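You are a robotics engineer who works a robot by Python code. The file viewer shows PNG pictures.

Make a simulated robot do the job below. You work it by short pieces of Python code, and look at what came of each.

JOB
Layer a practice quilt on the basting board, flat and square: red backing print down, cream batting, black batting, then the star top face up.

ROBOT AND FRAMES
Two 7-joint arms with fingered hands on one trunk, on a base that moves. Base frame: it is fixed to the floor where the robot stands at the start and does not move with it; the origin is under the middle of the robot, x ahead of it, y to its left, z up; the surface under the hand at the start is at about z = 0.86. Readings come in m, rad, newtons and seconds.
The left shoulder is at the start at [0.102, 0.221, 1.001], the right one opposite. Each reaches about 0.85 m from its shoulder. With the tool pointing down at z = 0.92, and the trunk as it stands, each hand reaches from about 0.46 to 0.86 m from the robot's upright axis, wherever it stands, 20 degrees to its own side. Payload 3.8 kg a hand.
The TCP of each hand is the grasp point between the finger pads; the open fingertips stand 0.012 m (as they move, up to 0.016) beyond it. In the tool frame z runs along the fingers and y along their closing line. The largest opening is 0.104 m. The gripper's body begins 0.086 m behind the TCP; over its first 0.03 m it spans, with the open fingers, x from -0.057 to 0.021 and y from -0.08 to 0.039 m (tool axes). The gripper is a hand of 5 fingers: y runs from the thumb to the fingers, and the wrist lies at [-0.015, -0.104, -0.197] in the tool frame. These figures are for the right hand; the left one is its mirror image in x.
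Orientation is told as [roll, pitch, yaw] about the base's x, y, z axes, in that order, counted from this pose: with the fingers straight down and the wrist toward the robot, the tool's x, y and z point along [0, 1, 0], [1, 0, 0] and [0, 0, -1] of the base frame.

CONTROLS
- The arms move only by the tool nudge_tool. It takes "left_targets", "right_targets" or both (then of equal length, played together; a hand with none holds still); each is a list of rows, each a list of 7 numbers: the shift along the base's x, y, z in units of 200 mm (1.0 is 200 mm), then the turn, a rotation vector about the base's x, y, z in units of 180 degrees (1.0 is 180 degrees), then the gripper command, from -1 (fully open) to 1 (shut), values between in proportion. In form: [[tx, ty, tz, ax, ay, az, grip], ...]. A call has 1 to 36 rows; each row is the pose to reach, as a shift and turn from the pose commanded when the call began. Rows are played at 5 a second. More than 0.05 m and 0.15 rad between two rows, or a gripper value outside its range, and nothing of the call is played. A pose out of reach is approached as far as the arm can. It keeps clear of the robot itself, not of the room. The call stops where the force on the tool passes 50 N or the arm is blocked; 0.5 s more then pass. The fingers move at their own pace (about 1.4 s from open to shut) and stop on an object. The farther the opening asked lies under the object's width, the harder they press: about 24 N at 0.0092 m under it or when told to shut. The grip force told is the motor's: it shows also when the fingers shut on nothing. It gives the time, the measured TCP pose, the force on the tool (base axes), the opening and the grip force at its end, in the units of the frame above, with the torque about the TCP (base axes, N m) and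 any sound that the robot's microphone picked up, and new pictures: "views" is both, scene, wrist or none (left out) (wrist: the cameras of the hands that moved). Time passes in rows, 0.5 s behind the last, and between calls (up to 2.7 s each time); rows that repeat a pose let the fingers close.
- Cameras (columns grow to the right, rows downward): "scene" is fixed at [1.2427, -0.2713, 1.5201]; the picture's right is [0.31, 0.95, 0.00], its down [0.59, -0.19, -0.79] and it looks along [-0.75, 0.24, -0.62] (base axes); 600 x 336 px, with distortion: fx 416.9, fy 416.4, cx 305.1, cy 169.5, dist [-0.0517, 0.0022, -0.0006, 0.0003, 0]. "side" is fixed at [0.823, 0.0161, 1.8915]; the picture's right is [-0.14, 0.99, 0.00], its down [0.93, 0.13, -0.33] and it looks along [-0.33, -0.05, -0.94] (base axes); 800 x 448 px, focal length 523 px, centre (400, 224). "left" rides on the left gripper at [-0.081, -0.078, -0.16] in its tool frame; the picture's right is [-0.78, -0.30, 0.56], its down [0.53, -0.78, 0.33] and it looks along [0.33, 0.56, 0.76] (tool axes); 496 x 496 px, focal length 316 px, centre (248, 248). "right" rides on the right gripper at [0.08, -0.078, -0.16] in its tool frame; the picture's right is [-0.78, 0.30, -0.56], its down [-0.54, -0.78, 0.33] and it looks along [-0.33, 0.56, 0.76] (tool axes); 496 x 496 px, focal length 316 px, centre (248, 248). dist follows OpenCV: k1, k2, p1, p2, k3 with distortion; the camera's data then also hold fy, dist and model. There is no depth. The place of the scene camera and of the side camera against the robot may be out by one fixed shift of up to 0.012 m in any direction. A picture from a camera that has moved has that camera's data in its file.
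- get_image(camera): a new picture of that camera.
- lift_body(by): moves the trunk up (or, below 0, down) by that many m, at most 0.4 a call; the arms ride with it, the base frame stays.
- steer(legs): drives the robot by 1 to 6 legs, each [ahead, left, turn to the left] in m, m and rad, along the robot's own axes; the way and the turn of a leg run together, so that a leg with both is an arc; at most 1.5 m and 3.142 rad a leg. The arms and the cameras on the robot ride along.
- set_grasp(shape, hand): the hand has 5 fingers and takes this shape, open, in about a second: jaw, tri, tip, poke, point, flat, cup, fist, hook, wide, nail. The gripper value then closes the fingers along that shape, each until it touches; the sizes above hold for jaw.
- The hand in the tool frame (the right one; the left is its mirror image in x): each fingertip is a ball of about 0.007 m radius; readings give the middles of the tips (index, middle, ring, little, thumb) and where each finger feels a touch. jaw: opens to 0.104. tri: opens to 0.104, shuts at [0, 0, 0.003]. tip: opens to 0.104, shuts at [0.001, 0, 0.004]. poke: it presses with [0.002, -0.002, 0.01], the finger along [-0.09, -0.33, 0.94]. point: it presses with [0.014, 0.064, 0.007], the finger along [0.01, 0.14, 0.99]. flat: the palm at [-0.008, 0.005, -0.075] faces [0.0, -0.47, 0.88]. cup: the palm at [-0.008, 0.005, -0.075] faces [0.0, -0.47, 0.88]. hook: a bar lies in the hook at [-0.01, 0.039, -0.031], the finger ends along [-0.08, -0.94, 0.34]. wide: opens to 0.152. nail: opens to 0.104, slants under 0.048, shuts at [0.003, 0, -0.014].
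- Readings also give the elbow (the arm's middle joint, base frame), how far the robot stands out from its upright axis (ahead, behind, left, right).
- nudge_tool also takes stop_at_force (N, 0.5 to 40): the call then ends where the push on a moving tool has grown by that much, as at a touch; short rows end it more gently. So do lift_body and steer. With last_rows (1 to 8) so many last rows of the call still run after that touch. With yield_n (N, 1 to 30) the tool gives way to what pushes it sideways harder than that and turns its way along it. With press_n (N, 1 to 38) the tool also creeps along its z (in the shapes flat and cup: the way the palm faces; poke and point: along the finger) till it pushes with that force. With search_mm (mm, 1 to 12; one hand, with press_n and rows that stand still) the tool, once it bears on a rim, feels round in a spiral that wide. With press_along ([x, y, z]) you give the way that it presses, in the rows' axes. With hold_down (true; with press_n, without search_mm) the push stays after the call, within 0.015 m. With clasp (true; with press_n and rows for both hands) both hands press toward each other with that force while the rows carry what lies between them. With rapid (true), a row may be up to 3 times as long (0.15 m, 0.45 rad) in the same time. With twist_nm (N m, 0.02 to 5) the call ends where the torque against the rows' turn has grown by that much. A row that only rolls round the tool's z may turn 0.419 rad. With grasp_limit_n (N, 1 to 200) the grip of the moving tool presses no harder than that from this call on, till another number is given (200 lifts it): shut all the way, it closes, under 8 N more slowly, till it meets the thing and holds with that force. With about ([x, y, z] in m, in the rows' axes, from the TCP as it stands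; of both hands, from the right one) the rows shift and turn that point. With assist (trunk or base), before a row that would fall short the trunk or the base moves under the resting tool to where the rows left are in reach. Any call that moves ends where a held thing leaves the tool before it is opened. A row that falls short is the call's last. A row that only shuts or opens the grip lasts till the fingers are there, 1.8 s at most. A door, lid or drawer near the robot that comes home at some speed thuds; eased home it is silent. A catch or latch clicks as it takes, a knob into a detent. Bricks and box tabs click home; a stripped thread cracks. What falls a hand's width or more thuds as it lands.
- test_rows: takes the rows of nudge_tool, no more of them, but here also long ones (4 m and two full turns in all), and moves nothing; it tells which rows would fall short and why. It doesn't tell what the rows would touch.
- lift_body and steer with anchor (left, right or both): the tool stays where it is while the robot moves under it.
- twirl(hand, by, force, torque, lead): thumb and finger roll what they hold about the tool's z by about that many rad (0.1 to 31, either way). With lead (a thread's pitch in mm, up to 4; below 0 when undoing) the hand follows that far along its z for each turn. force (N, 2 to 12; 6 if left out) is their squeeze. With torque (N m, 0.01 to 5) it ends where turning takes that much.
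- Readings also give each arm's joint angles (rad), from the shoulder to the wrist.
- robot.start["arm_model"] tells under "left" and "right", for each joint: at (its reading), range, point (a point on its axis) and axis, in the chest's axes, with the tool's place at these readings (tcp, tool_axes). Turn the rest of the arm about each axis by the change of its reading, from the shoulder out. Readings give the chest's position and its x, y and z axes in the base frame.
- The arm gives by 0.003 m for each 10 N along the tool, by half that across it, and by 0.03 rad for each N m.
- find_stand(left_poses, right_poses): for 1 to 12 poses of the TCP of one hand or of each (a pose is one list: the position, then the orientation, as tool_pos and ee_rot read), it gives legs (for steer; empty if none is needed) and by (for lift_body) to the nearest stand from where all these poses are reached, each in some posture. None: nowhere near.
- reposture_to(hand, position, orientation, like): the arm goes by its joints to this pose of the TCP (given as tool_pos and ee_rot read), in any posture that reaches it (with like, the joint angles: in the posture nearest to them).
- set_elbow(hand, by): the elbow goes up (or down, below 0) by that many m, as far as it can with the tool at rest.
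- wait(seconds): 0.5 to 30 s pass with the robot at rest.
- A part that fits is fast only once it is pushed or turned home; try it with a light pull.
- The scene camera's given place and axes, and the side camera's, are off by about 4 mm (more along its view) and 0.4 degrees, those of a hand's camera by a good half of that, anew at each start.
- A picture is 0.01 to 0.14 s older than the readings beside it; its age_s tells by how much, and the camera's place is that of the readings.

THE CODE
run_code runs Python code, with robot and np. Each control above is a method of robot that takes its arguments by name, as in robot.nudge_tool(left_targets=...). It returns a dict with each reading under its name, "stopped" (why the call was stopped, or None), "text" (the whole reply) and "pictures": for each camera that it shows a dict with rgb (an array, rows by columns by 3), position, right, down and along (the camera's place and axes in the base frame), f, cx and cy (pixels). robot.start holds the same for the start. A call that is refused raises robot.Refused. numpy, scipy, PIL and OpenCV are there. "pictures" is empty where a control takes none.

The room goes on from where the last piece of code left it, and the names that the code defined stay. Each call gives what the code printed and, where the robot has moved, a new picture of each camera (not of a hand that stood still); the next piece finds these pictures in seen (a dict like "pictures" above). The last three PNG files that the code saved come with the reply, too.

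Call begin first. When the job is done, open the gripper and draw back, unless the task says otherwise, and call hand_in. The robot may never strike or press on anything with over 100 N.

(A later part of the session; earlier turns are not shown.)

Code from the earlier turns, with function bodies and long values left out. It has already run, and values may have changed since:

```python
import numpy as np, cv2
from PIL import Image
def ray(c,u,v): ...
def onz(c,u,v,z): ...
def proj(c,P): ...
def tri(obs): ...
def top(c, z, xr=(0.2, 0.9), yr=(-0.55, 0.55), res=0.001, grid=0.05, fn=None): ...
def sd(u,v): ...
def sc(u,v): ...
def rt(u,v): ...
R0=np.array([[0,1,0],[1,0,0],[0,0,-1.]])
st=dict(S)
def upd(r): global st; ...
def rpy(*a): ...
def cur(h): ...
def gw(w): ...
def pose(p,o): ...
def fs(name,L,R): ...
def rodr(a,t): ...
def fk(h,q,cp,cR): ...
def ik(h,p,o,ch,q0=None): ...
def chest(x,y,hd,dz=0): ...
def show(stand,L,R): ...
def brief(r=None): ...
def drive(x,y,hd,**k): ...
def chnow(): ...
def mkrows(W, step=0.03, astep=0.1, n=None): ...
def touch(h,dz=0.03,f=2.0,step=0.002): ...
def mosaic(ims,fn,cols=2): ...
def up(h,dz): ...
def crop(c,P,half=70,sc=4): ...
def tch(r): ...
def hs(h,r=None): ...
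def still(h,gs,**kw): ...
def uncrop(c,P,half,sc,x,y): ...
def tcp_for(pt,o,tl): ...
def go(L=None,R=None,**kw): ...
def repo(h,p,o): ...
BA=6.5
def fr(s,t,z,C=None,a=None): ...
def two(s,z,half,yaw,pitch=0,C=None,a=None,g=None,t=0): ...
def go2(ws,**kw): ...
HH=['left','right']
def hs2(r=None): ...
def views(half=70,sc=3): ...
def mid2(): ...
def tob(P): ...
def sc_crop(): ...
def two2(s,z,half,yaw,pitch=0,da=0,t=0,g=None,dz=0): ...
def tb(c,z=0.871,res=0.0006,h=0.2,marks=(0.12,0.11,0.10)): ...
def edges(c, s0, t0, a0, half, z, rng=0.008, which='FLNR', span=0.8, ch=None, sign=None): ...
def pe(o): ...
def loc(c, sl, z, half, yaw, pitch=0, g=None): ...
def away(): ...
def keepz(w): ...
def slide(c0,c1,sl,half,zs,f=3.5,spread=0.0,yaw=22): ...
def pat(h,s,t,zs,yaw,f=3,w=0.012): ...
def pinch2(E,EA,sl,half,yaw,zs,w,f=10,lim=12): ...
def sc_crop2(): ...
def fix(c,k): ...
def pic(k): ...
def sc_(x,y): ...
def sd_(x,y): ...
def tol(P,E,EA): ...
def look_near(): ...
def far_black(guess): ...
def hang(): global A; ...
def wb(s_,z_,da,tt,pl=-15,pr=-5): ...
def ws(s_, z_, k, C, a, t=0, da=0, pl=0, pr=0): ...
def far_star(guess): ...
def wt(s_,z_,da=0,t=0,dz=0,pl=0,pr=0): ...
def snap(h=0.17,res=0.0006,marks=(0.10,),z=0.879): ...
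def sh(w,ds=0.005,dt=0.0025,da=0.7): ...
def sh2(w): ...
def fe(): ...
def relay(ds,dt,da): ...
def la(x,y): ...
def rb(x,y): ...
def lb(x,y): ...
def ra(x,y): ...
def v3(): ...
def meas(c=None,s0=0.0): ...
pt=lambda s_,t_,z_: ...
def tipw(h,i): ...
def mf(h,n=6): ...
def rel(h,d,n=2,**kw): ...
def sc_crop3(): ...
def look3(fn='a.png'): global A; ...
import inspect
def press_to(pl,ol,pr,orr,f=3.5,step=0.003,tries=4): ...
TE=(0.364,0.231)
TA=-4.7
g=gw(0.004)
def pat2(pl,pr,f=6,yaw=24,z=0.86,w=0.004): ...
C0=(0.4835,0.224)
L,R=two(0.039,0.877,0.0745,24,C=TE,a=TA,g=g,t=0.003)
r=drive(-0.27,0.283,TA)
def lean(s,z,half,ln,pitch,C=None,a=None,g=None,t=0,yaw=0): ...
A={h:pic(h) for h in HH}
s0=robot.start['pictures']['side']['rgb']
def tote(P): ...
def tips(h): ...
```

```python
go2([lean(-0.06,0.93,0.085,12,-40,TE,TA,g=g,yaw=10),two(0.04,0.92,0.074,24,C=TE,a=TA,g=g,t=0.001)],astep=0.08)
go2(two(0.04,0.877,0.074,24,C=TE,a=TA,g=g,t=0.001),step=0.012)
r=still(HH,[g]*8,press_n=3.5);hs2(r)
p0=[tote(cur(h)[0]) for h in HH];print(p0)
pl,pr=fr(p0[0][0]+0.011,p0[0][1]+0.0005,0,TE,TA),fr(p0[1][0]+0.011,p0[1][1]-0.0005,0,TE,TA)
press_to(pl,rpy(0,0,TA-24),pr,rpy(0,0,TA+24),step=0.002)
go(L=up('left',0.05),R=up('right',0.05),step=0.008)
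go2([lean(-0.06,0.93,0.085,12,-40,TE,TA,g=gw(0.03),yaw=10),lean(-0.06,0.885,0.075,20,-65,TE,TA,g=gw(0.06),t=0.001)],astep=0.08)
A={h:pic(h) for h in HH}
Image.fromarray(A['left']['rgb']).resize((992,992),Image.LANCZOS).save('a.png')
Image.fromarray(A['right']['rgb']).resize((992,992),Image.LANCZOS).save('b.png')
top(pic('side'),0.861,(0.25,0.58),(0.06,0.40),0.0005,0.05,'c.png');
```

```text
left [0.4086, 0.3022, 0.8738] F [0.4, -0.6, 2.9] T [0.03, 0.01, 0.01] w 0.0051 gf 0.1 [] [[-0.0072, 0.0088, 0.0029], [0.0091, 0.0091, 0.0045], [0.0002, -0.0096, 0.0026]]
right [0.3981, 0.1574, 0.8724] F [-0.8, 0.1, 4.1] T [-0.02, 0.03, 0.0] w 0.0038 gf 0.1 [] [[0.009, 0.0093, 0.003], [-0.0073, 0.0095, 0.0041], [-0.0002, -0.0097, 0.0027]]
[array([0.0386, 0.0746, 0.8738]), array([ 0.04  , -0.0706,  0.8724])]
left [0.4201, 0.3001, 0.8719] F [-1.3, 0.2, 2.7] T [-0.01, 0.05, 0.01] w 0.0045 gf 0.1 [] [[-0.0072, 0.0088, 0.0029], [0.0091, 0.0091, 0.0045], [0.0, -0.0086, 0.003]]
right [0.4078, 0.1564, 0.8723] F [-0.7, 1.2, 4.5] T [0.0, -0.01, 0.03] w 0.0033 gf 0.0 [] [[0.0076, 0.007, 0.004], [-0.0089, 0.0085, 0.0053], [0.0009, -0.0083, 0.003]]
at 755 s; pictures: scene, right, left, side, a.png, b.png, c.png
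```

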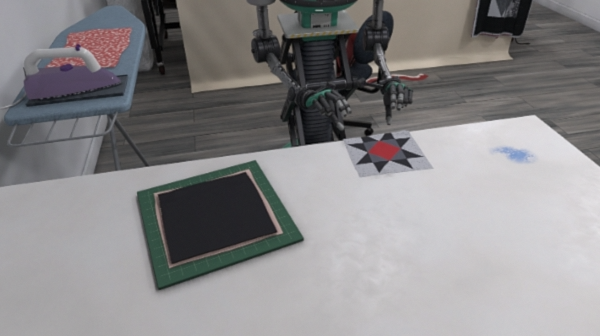

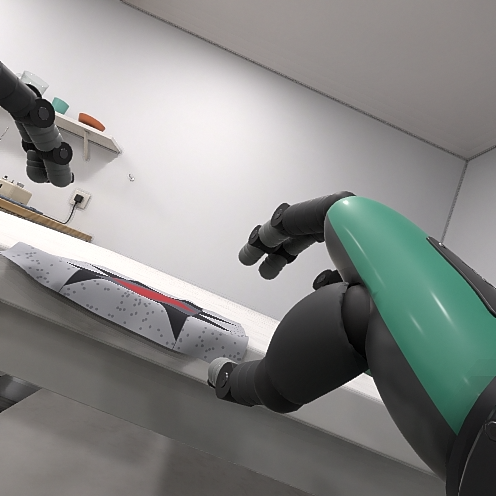

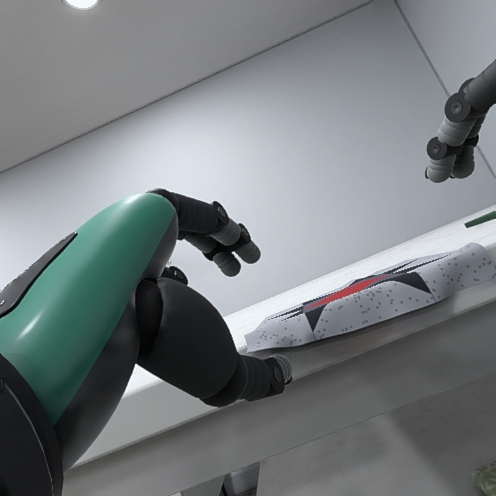

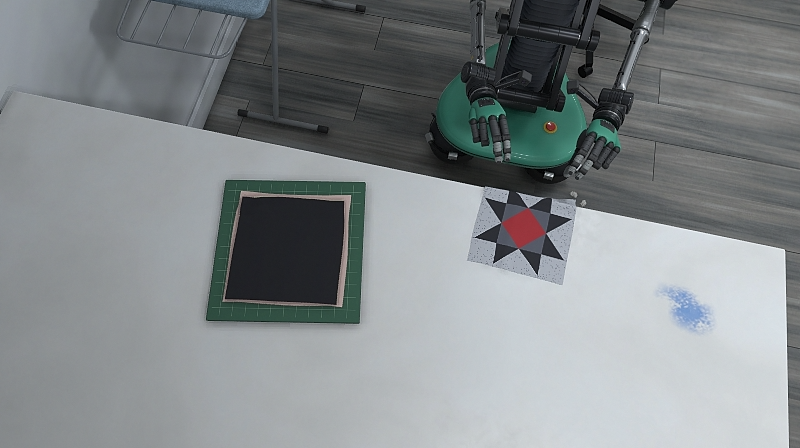

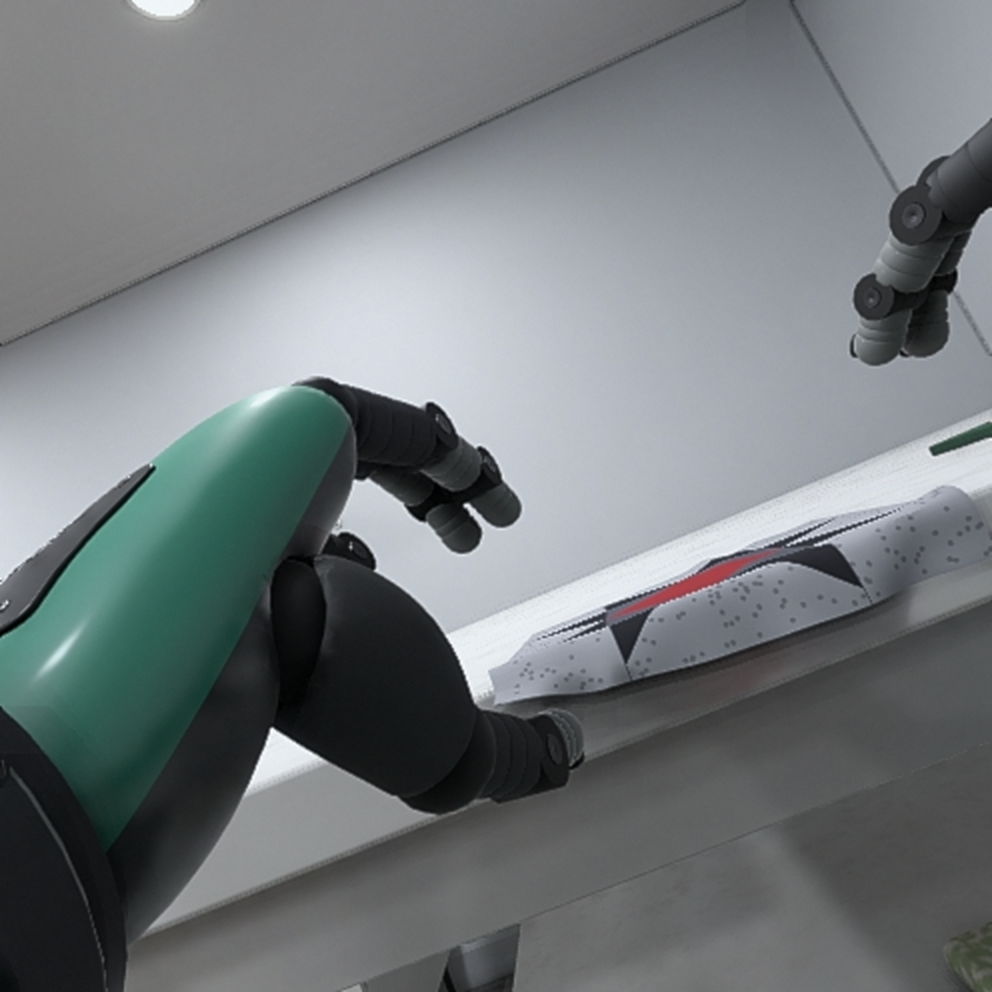

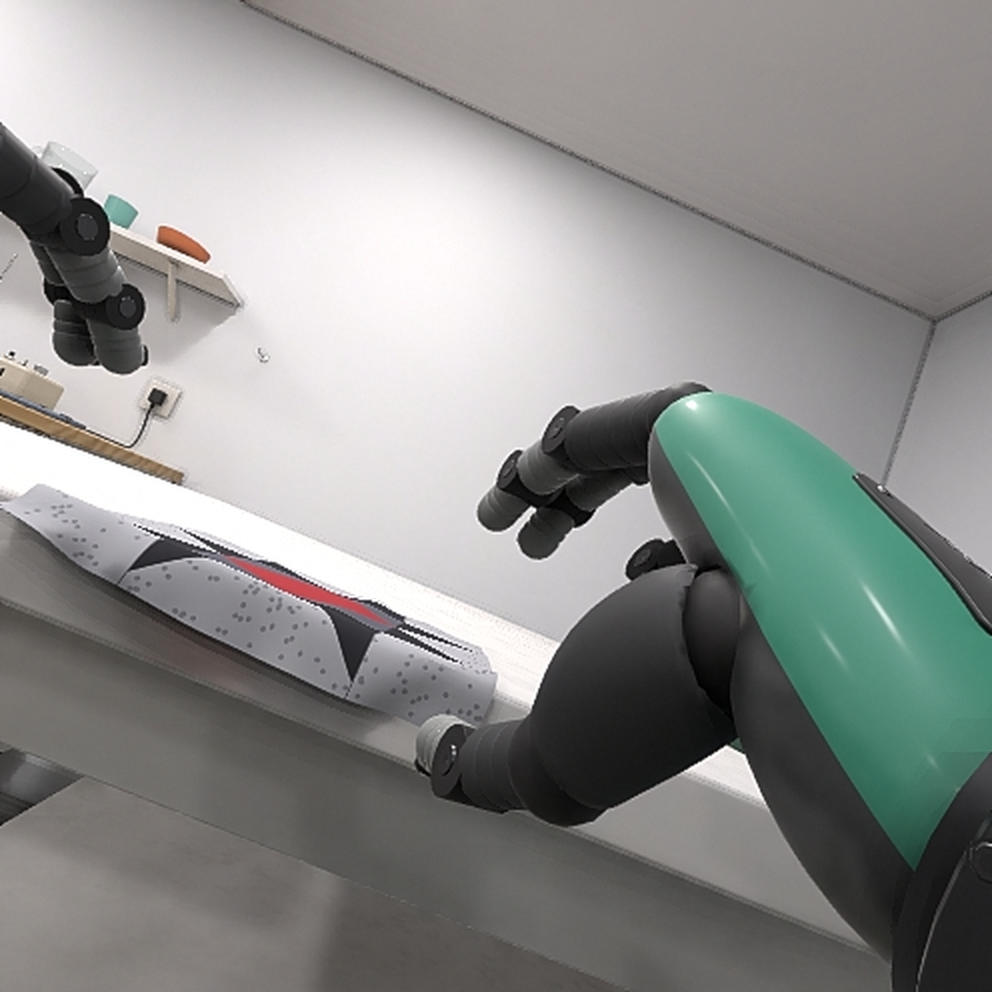

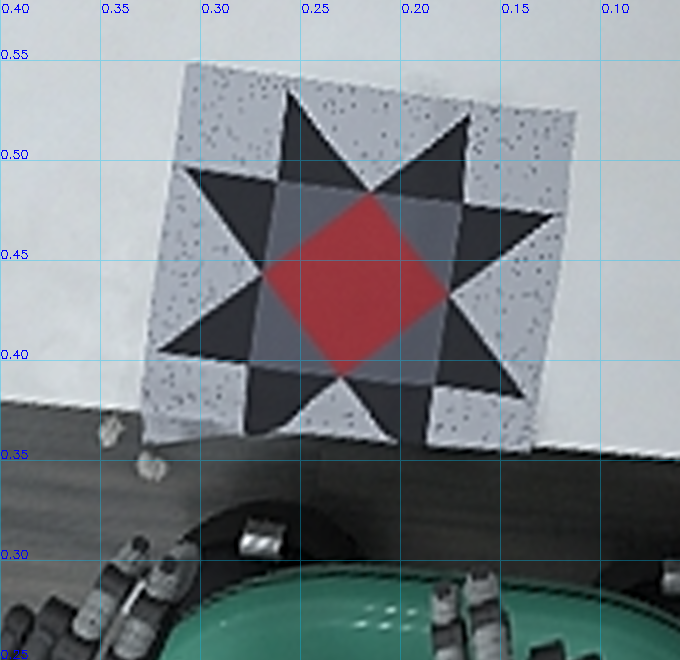

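```python
def farc():
    c=pic('side');im=top(c,0.861,(0.25,0.62),(0.06,0.40),0.0005,0)
    return im
go2([lean(-0.06,0.93,0.085,12,-40,TE,TA,g=g,yaw=10),two(-0.035,0.92,0.074,24,C=(0.4385,0.222),a=-7.1,g=g)],astep=0.08)
go2(two(-0.035,0.877,0.074,24,C=(0.4385,0.222),a=-7.1,g=g),step=0.012)
r=still(HH,[g]*8,press_n=4.5);hs2(r)
p0=[tote(cur(h)[0]) for h in HH];print(p0)
pl,pr=fr(p0[0][0]+0.032,p0[0][1]+0.002,0,TE,TA),fr(p0[1][0]+0.039,p0[1][1]+0.001,0,TE,TA)
press_to(pl,rpy(0,0,TA-24),pr,rpy(0,0,TA+24),step=0.003,f=4.5)
print([tote(cur(h)[0]) for h in HH])
top(pic('side'),0.861,(0.30,0.63),(0.06,0.40),0.0005,0.05,'c.png');
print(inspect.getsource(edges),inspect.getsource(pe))
```

```text
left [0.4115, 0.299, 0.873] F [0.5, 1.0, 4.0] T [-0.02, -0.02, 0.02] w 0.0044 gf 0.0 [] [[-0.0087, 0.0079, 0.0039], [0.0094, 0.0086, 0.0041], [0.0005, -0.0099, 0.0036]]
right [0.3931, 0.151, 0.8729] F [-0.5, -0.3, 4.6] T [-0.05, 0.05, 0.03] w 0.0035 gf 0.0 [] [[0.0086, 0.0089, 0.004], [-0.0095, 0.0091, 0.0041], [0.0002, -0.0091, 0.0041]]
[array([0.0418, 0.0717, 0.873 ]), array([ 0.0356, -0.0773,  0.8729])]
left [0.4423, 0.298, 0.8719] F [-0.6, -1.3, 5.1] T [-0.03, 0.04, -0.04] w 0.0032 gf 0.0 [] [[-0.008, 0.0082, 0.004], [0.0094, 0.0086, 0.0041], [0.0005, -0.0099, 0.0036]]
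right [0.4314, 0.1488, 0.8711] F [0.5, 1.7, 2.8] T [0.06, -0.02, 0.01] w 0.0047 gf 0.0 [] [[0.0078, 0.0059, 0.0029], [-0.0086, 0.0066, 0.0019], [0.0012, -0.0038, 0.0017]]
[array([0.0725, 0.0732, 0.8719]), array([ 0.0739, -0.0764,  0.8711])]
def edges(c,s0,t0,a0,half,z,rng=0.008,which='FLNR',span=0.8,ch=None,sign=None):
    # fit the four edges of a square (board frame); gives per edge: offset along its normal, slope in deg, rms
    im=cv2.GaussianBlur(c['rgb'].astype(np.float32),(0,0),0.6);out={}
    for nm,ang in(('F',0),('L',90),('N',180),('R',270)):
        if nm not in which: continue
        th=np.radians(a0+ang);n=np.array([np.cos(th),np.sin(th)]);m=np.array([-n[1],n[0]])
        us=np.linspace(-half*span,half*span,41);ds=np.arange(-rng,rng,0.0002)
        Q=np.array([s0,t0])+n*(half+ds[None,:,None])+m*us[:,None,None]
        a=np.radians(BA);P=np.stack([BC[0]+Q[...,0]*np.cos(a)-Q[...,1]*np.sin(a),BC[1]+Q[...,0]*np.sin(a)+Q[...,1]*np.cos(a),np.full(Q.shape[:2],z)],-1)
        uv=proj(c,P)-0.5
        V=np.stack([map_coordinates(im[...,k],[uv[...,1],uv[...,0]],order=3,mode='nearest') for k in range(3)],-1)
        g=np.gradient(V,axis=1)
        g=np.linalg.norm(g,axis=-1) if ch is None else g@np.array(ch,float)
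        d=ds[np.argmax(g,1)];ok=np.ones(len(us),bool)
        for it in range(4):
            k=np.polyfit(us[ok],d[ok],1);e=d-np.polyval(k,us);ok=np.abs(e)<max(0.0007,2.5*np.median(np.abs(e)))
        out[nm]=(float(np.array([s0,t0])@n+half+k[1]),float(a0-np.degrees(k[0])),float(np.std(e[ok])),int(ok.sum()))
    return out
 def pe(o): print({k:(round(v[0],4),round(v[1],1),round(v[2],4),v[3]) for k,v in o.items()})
at 765 s; pictures: scene, right, left, side, c.png
```

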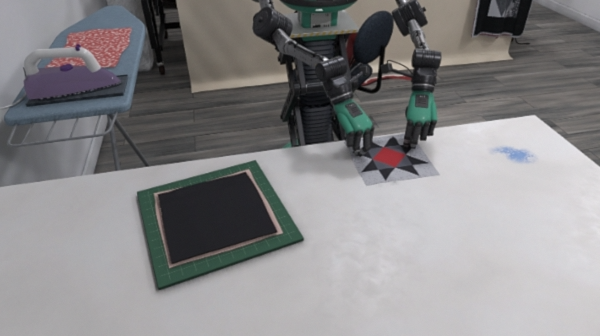

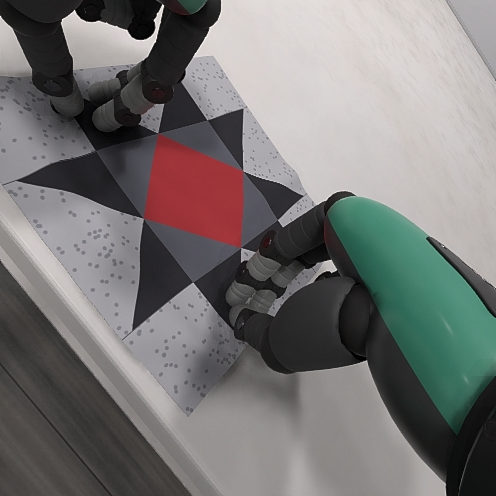

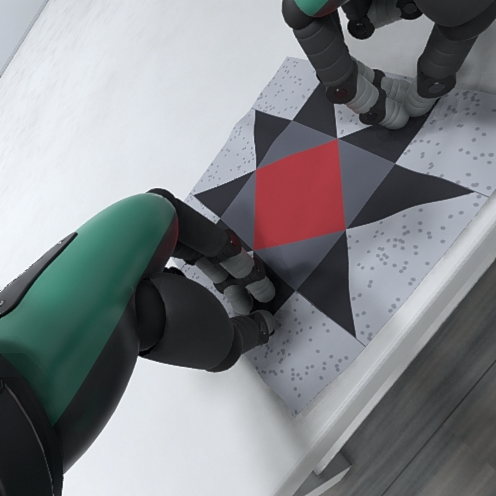

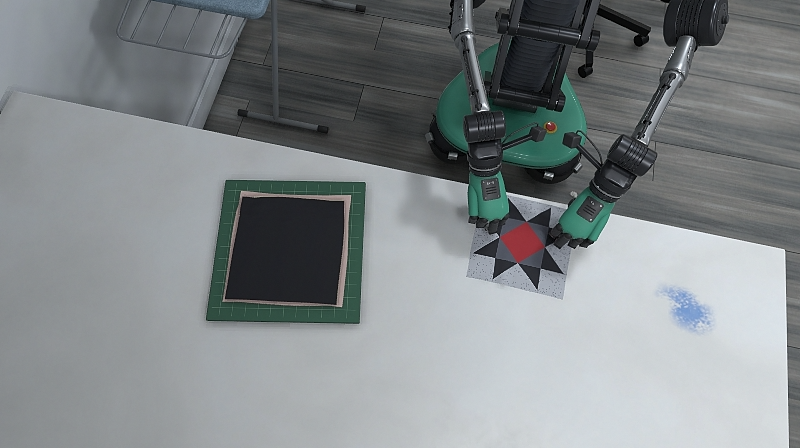

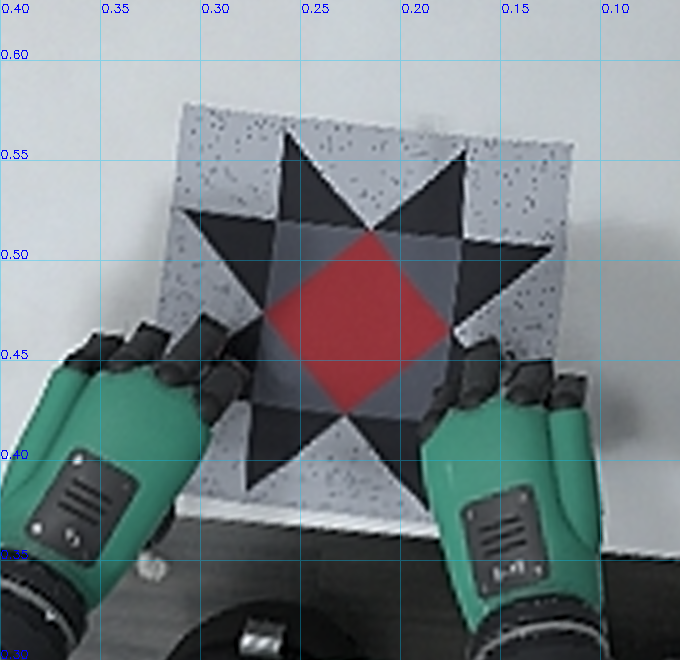

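```python
cl,cr=pic('left'),pic('right')
nl,nr=tote(onz(cl,296,417,0.861)),tote(onz(cr,190,416,0.861));print(nl,nr,tote(onz(cl,364,348,0.861)),tote(onz(cr,124,341,0.861)))
p0=[tote(cur(h)[0]) for h in HH]
dl,dr=-0.0135-nl[0],-0.0135-nr[0];print(dl,dr)
pl,pr=fr(p0[0][0]+dl,p0[0][1]+0.001,0,TE,TA),fr(p0[1][0]+dr,p0[1][1]-0.001,0,TE,TA)
press_to(pl,rpy(0,0,TA-24),pr,rpy(0,0,TA+24),step=0.002,f=4.5)
print([tote(cur(h)[0]) for h in HH])
go(L=up('left',0.05),R=up('right',0.05),step=0.008)
go2([lean(-0.06,0.93,0.085,12,-40,TE,TA,g=gw(0.03),yaw=10),lean(-0.06,0.885,0.075,20,-65,TE,TA,g=gw(0.06),t=-0.001)],astep=0.08)
A={h:pic(h) for h in HH}
Image.fromarray(A['left']['rgb']).resize((992,992),Image.LANCZOS).save('a.png')
Image.fromarray(A['right']['rgb']).resize((992,992),Image.LANCZOS).save('b.png')
top(pic('side'),0.861,(0.25,0.58),(0.06,0.40),0.0005,0.05,'c.png');
```

```text
[0.0187 0.1005 0.861 ] [ 0.0161 -0.0993  0.861 ] [0.0136 0.0493 0.861 ] [ 0.014  -0.0475  0.861 ]
-0.0322 -0.0296
left [0.4127, 0.3014, 0.8734] F [1.0, -1.3, 4.6] T [0.03, 0.03, -0.03] w 0.006 gf 5.2 [] [[-0.0087, 0.0091, 0.0024], [0.0094, 0.0086, 0.0041], [0.0005, -0.0083, 0.002]]
right [0.4031, 0.1499, 0.8725] F [1.5, 0.6, 4.4] T [0.02, 0.0, 0.04] w 0.0054 gf 0.0 [] [[0.0088, 0.0074, 0.0043], [-0.0094, 0.0087, 0.0045], [0.0006, -0.0112, 0.0034]]
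[array([0.0428, 0.0742, 0.8734]), array([ 0.0456, -0.0776,  0.8725])]
STOPPED: stopped in row 2 (left hand): the held thing left the tool; the commanded pose is now the measured one
at 774 s; pictures: scene, right, left, side, a.png, b.png, c.png
```

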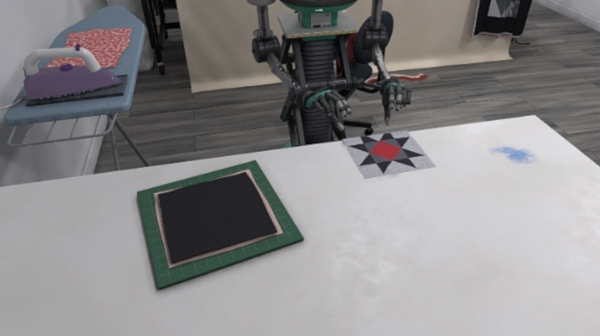

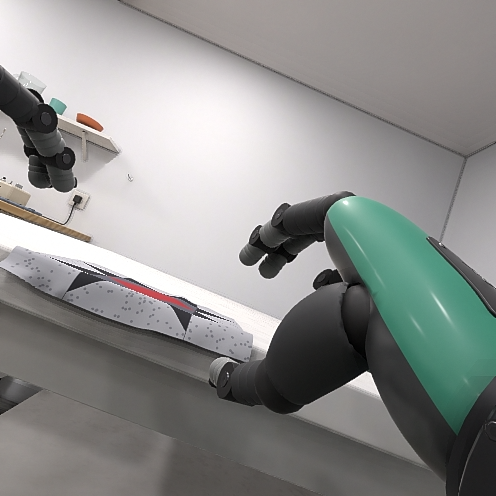

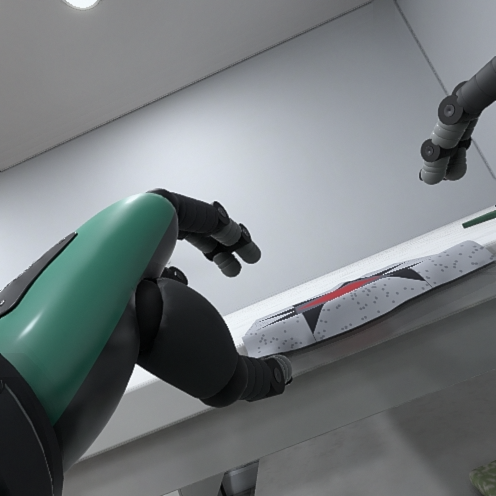

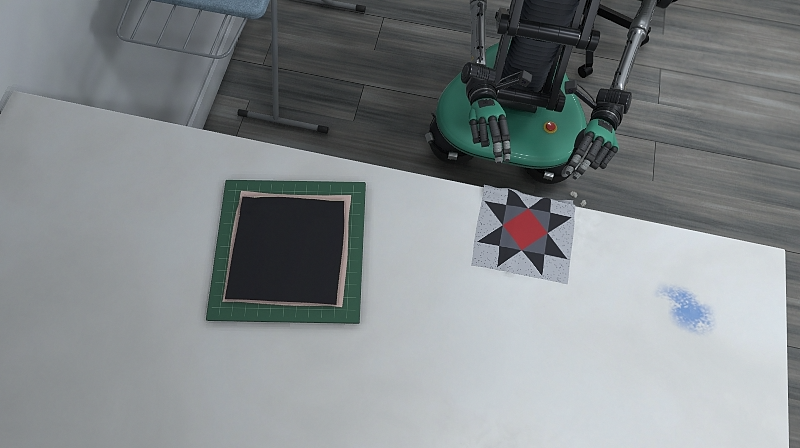

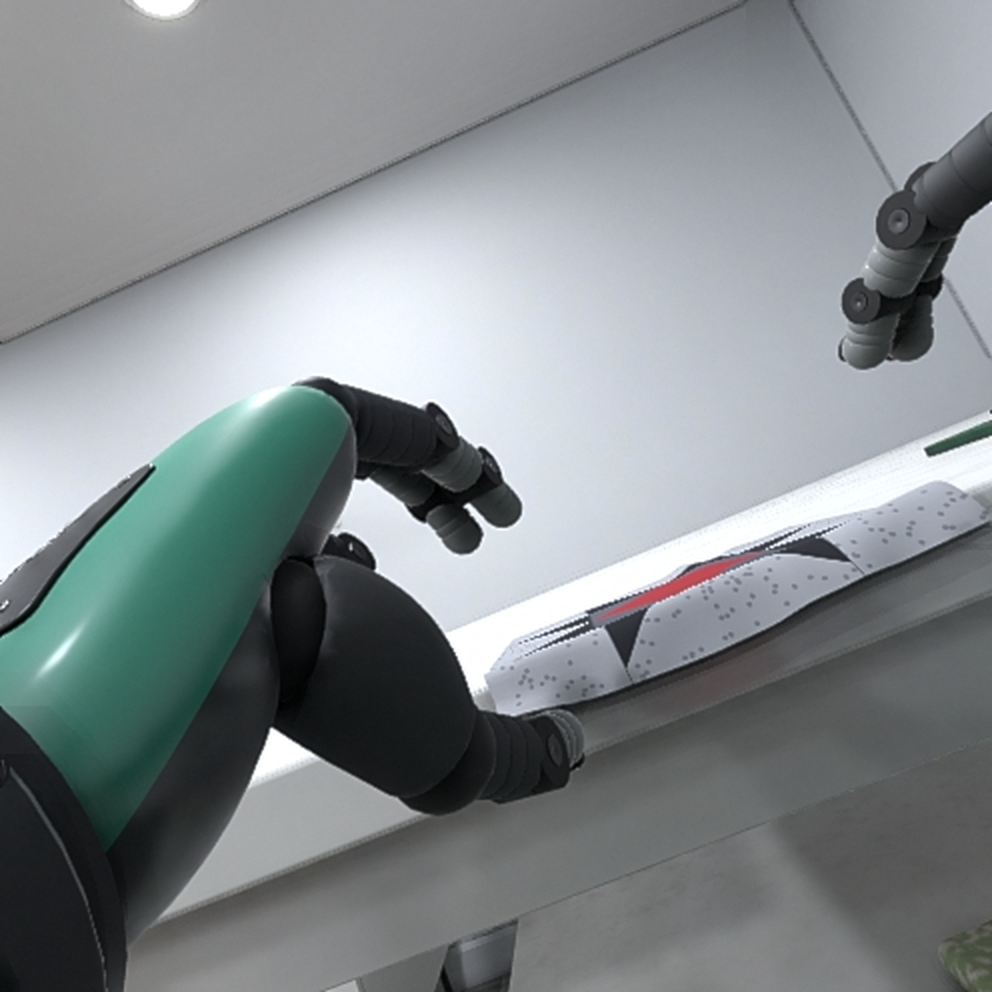

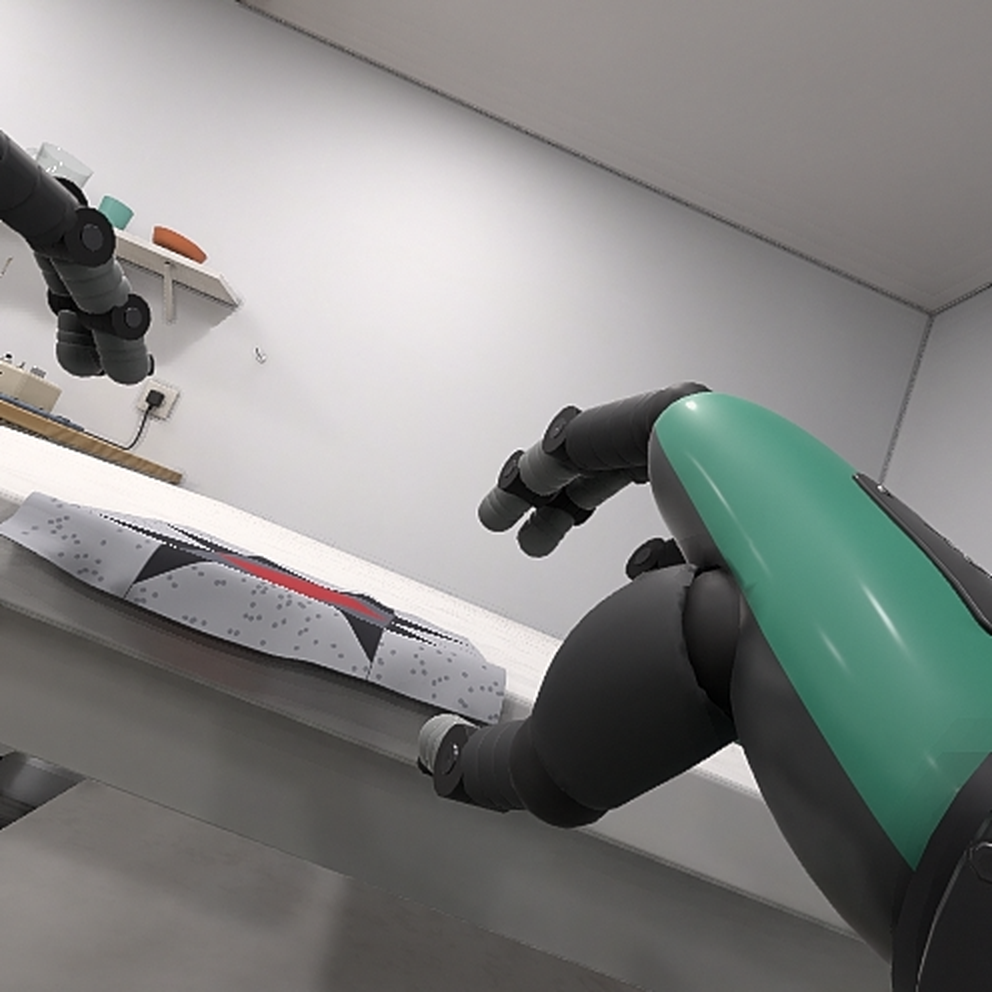

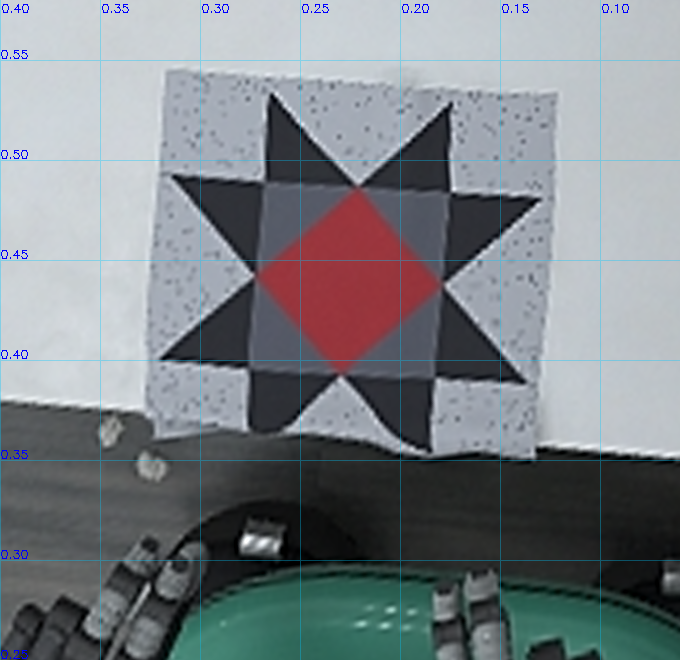

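```python
for n,l,r_ in[('seamL',(633,684),(124,599)),('seamR',(864,575),(368,680)),('cornL',(505,716),(-4,527)),('cornR',(993,519),(500,724)),('tipL',(627,669),(133,584)),('tipR',(852,562),(374,666))]:
    X,e=tri([(A['left'],l[0]/2,l[1]/2),(A['right'],r_[0]/2,r_[1]/2)]);print(n,tote(X),e)
def thumb_pose(s,z,half,ln=20,pitch=-75,w=0.05,t=0):
    out=[]
    for h,(p,o,_) in zip(HH,lean(s,z,half,ln,pitch,TE,TA,t=t)):
        tl=np.array([0,-(w/2+0.0085),0.003]);out.append((tcp_for(p,o,tl),o,gw(w)))
    return tuple(out)
go2(thumb_pose(-0.022,0.845,0.135),astep=0.08)
for h in HH: print(h,tote(cur(h)[0]),tips(h))
for h,P in zip(HH,thumb_pose(0.004,0.845,0.135)):
    r=go(**{h[0].upper():P},step=0.0015,stop_at_force=1.5);print(h,tips(h),st[h+'_wrist_force'],tch(r))
go2(thumb_pose(-0.03,0.845,0.135))
```

```text
seamL [-0.0041  0.0449  0.8401] [0.001, 0.001]
seamR [-0.0045 -0.049   0.8455] [0.0012, 0.0012]
cornL [-0.0103  0.0935  0.8479] [0.0007, 0.0007]
cornR [ 0.0021 -0.1032  0.8465] [0.0005, 0.0005]
tipL [-0.0032  0.0448  0.8459] [0.0009, 0.0009]
tipR [-2.000e-04 -4.900e-02  8.506e-01] [0.0014, 0.0014]
left [-0.0162  0.136   0.8779] [array([-0.0072,  0.1265,  0.909 ]), array([-0.0014,  0.1417,  0.9074]), array([-0.0222,  0.1356,  0.8465])]
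right [-0.0153 -0.1354  0.8788] [array([-0.0056, -0.1258,  0.9096]), array([-7.000e-04, -1.415e-01,  9.078e-01]), array([-0.0205, -0.1342,  0.8475])]
STOPPED: stopped in row 13 (left hand): the force on the tool changed by as much as was asked; the commanded pose now lies on the row's line, as far along as the tool got
left [array([0.0101, 0.126 , 0.9109]), array([0.0159, 0.1413, 0.9093]), array([-0.0046,  0.1347,  0.8478])] [-0.9, -0.3, -0.9] ['left_touch: [-, -, -, -, [0.0045, -0.0364, 0.0113]]']
STOPPED: stopped in row 13 (right hand): the force on the tool changed by as much as was asked; the commanded pose now lies on the row's line, as far along as the tool got
right [array([ 0.0089, -0.1265,  0.9091]), array([ 0.0138, -0.1423,  0.9073]), array([-0.0066, -0.1354,  0.8459])] [-0.6, 1.0, -0.5] ['left_touch: [-, -, -, -, [0.0052, -0.0365, 0.0119]]', 'right_touch: [-, -, -, -, [-0.0048, -0.0361, 0.0109]]']
at 782 s; pictures: scene, right, left, side
```

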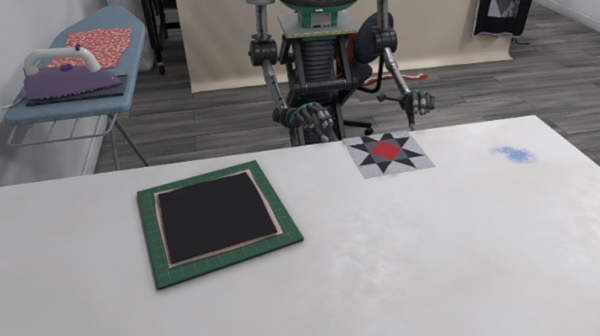

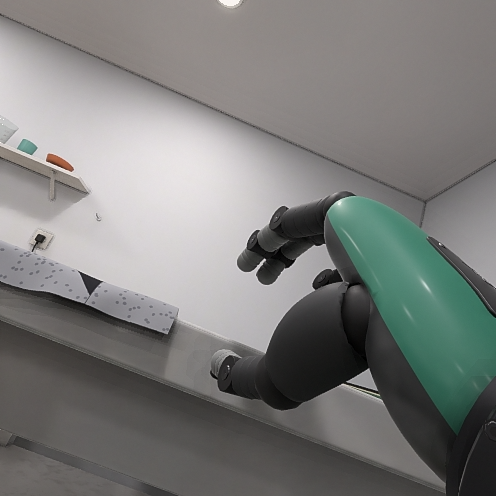

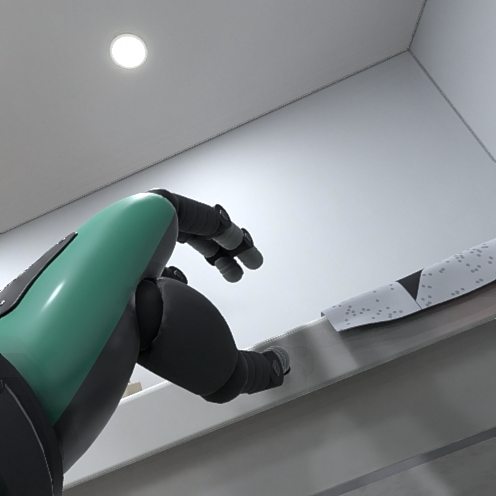

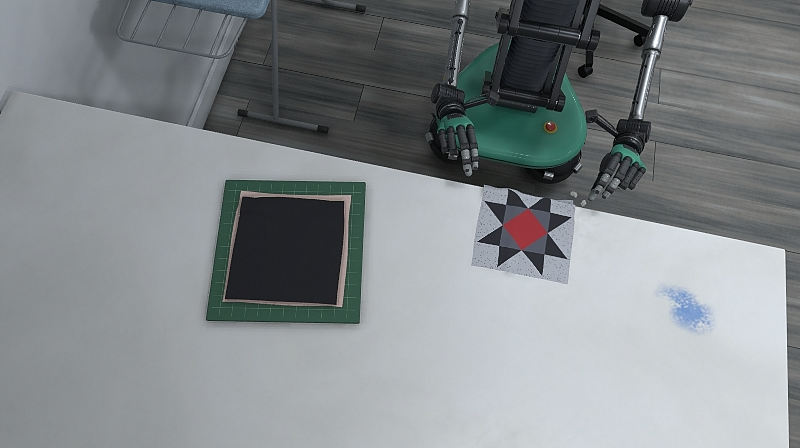

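```python
def tp(s,z,pitch,w,half=0.079,t=-0.003,ds=(0.0005,-0.001)):
    out=[]
    for h,(p,o,_),d in zip(HH,lean(s,z,half,20,pitch,TE,TA,t=t),ds):
        tl=np.array([0,-(w/2+0.0085),0.003]);out.append((tcp_for(p+fr(d,0,0,(0,0),TA),o,tl),o,gw(w)))
    return tuple(out)
path=[tp(-0.0065,0.835,-52,0.06),tp(-0.0068,0.841,-63,0.06),tp(-0.0072,0.847,-75,0.06),tp(-0.008,0.854,-88,0.06)]
print(go2([tp(-0.03,0.824,-52,0.06),tp(-0.0065,0.824,-52,0.06)]+path,test=True))
go2(tp(-0.035,0.824,-52,0.06),astep=0.08)
go2(tp(-0.0065,0.824,-52,0.06),step=0.004,stop_at_force=4)
for h in HH: print(h,tote(cur(h)[0]),tips(h),st[h+'_wrist_force'])
def tv(half=75,sc=3):
    return [np.array(Image.fromarray(pic(h)['rgb'][270:420,(200 if h=='left' else 146):(350 if h=='left' else 296)]).resize((450,450),Image.LANCZOS)) for h in HH]
i1=tv()
go2(path[0],step=0.003)
i2=tv()
mosaic(i1+i2,'a.png',2)
```

```text
every row is in reach
left fingertips at the last pose, as now bent (base frame): [[0.362, 0.299, 0.924], [0.369, 0.314, 0.924], [0.321, 0.354, 0.886], [0.32, 0.368, 0.885], [0.363, 0.307, 0.859]]
right fingertips at the last pose, as now bent (base frame): [[0.35, 0.16, 0.925], [0.354, 0.143, 0.925], [0.301, 0.111, 0.887], [0.297, 0.098, 0.886], [0.349, 0.151, 0.86]]
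left [0.0144 0.0752 0.854 ] [array([0.0382, 0.0651, 0.8831]), array([0.0427, 0.0816, 0.8786]), array([-0.0066,  0.0742,  0.8228])] [-0.1, 0.1, 0.5]
right [ 0.0127 -0.0845  0.8544] [array([ 0.0358, -0.074 ,  0.8831]), array([ 0.0409, -0.0911,  0.8792]), array([-0.0079, -0.0837,  0.8225])] [0.4, -0.1, 1.2]
at 787 s; pictures: scene, right, left, side, a.png
```

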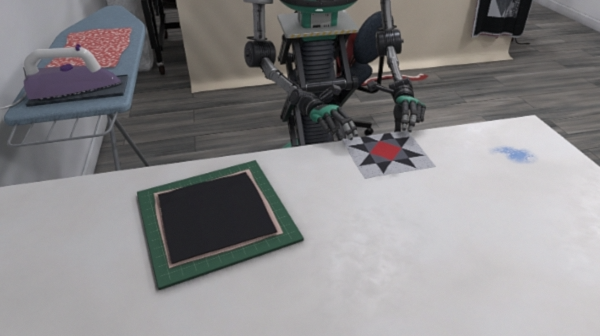

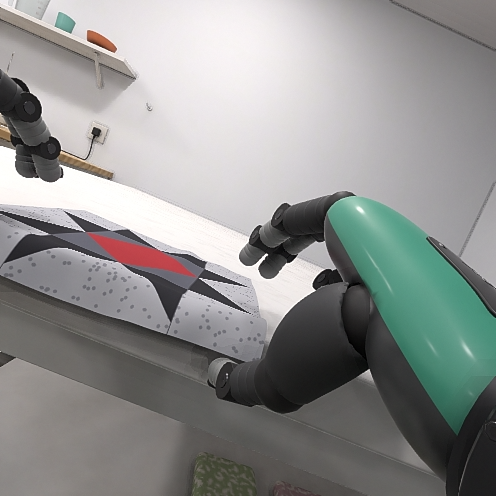

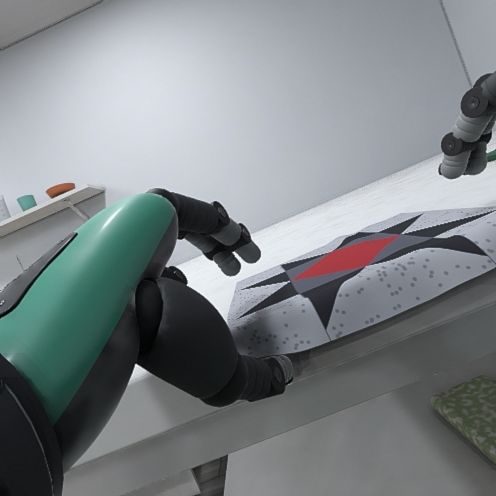

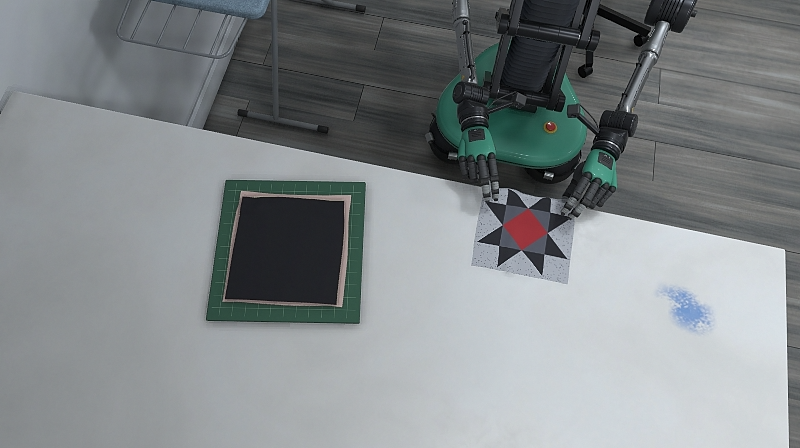

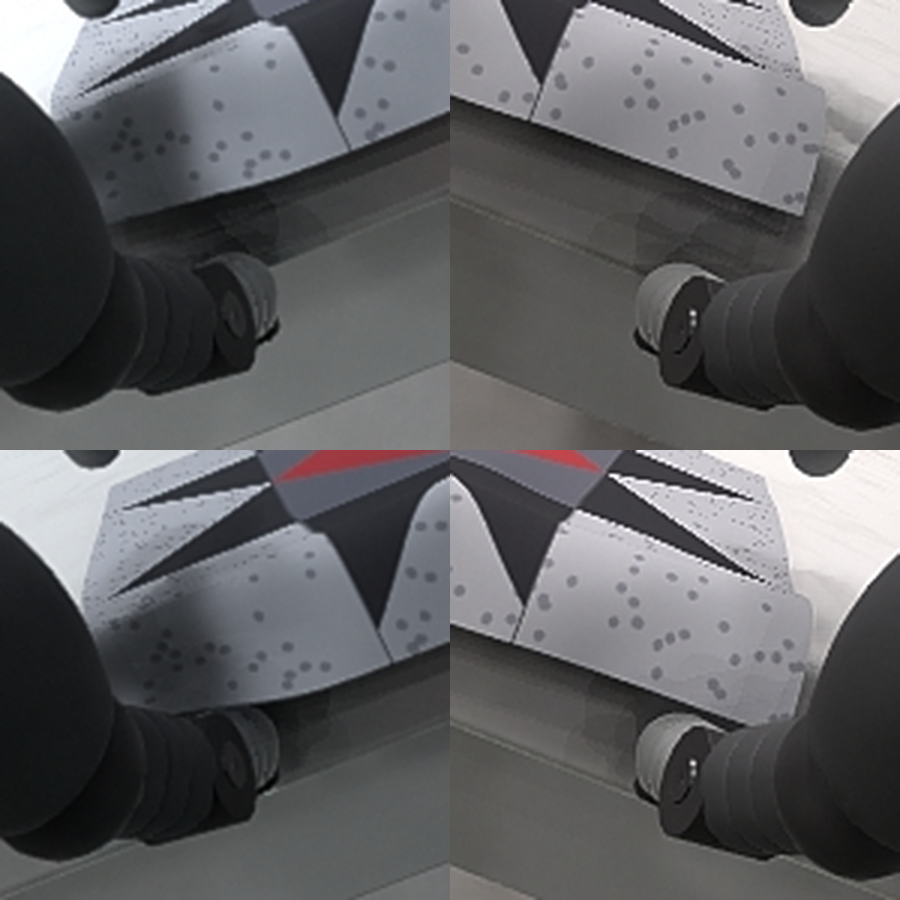

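```python
ims=[]
for P in path[1:]:
    go2(P,step=0.002,astep=0.04);ims+=tv()
    for h in HH: print(h,tips(h)[2],st[h+'_wrist_force'])
mosaic([ims[0],ims[2],ims[4],ims[1],ims[3],ims[5]],'a.png',3)
top(pic('side'),0.861,(0.25,0.58),(0.06,0.40),0.0005,0.05,'c.png');
```

```text
left [-0.0056  0.0746  0.843 ] [0.7, -0.4, 0.0]
right [-0.0089 -0.0813  0.8404] [-0.2, 0.2, 0.3]
left [-0.0064  0.0776  0.8481] [0.1, -0.3, -0.3]
right [-0.0049 -0.0836  0.8489] [-0.1, 0.0, 0.0]
left [-0.0076  0.0754  0.8532] [-0.4, 0.1, -0.4]
right [-0.0093 -0.0814  0.8538] [0.2, -0.2, 0.1]
at 793 s; pictures: scene, right, left, side, a.png, c.png
```

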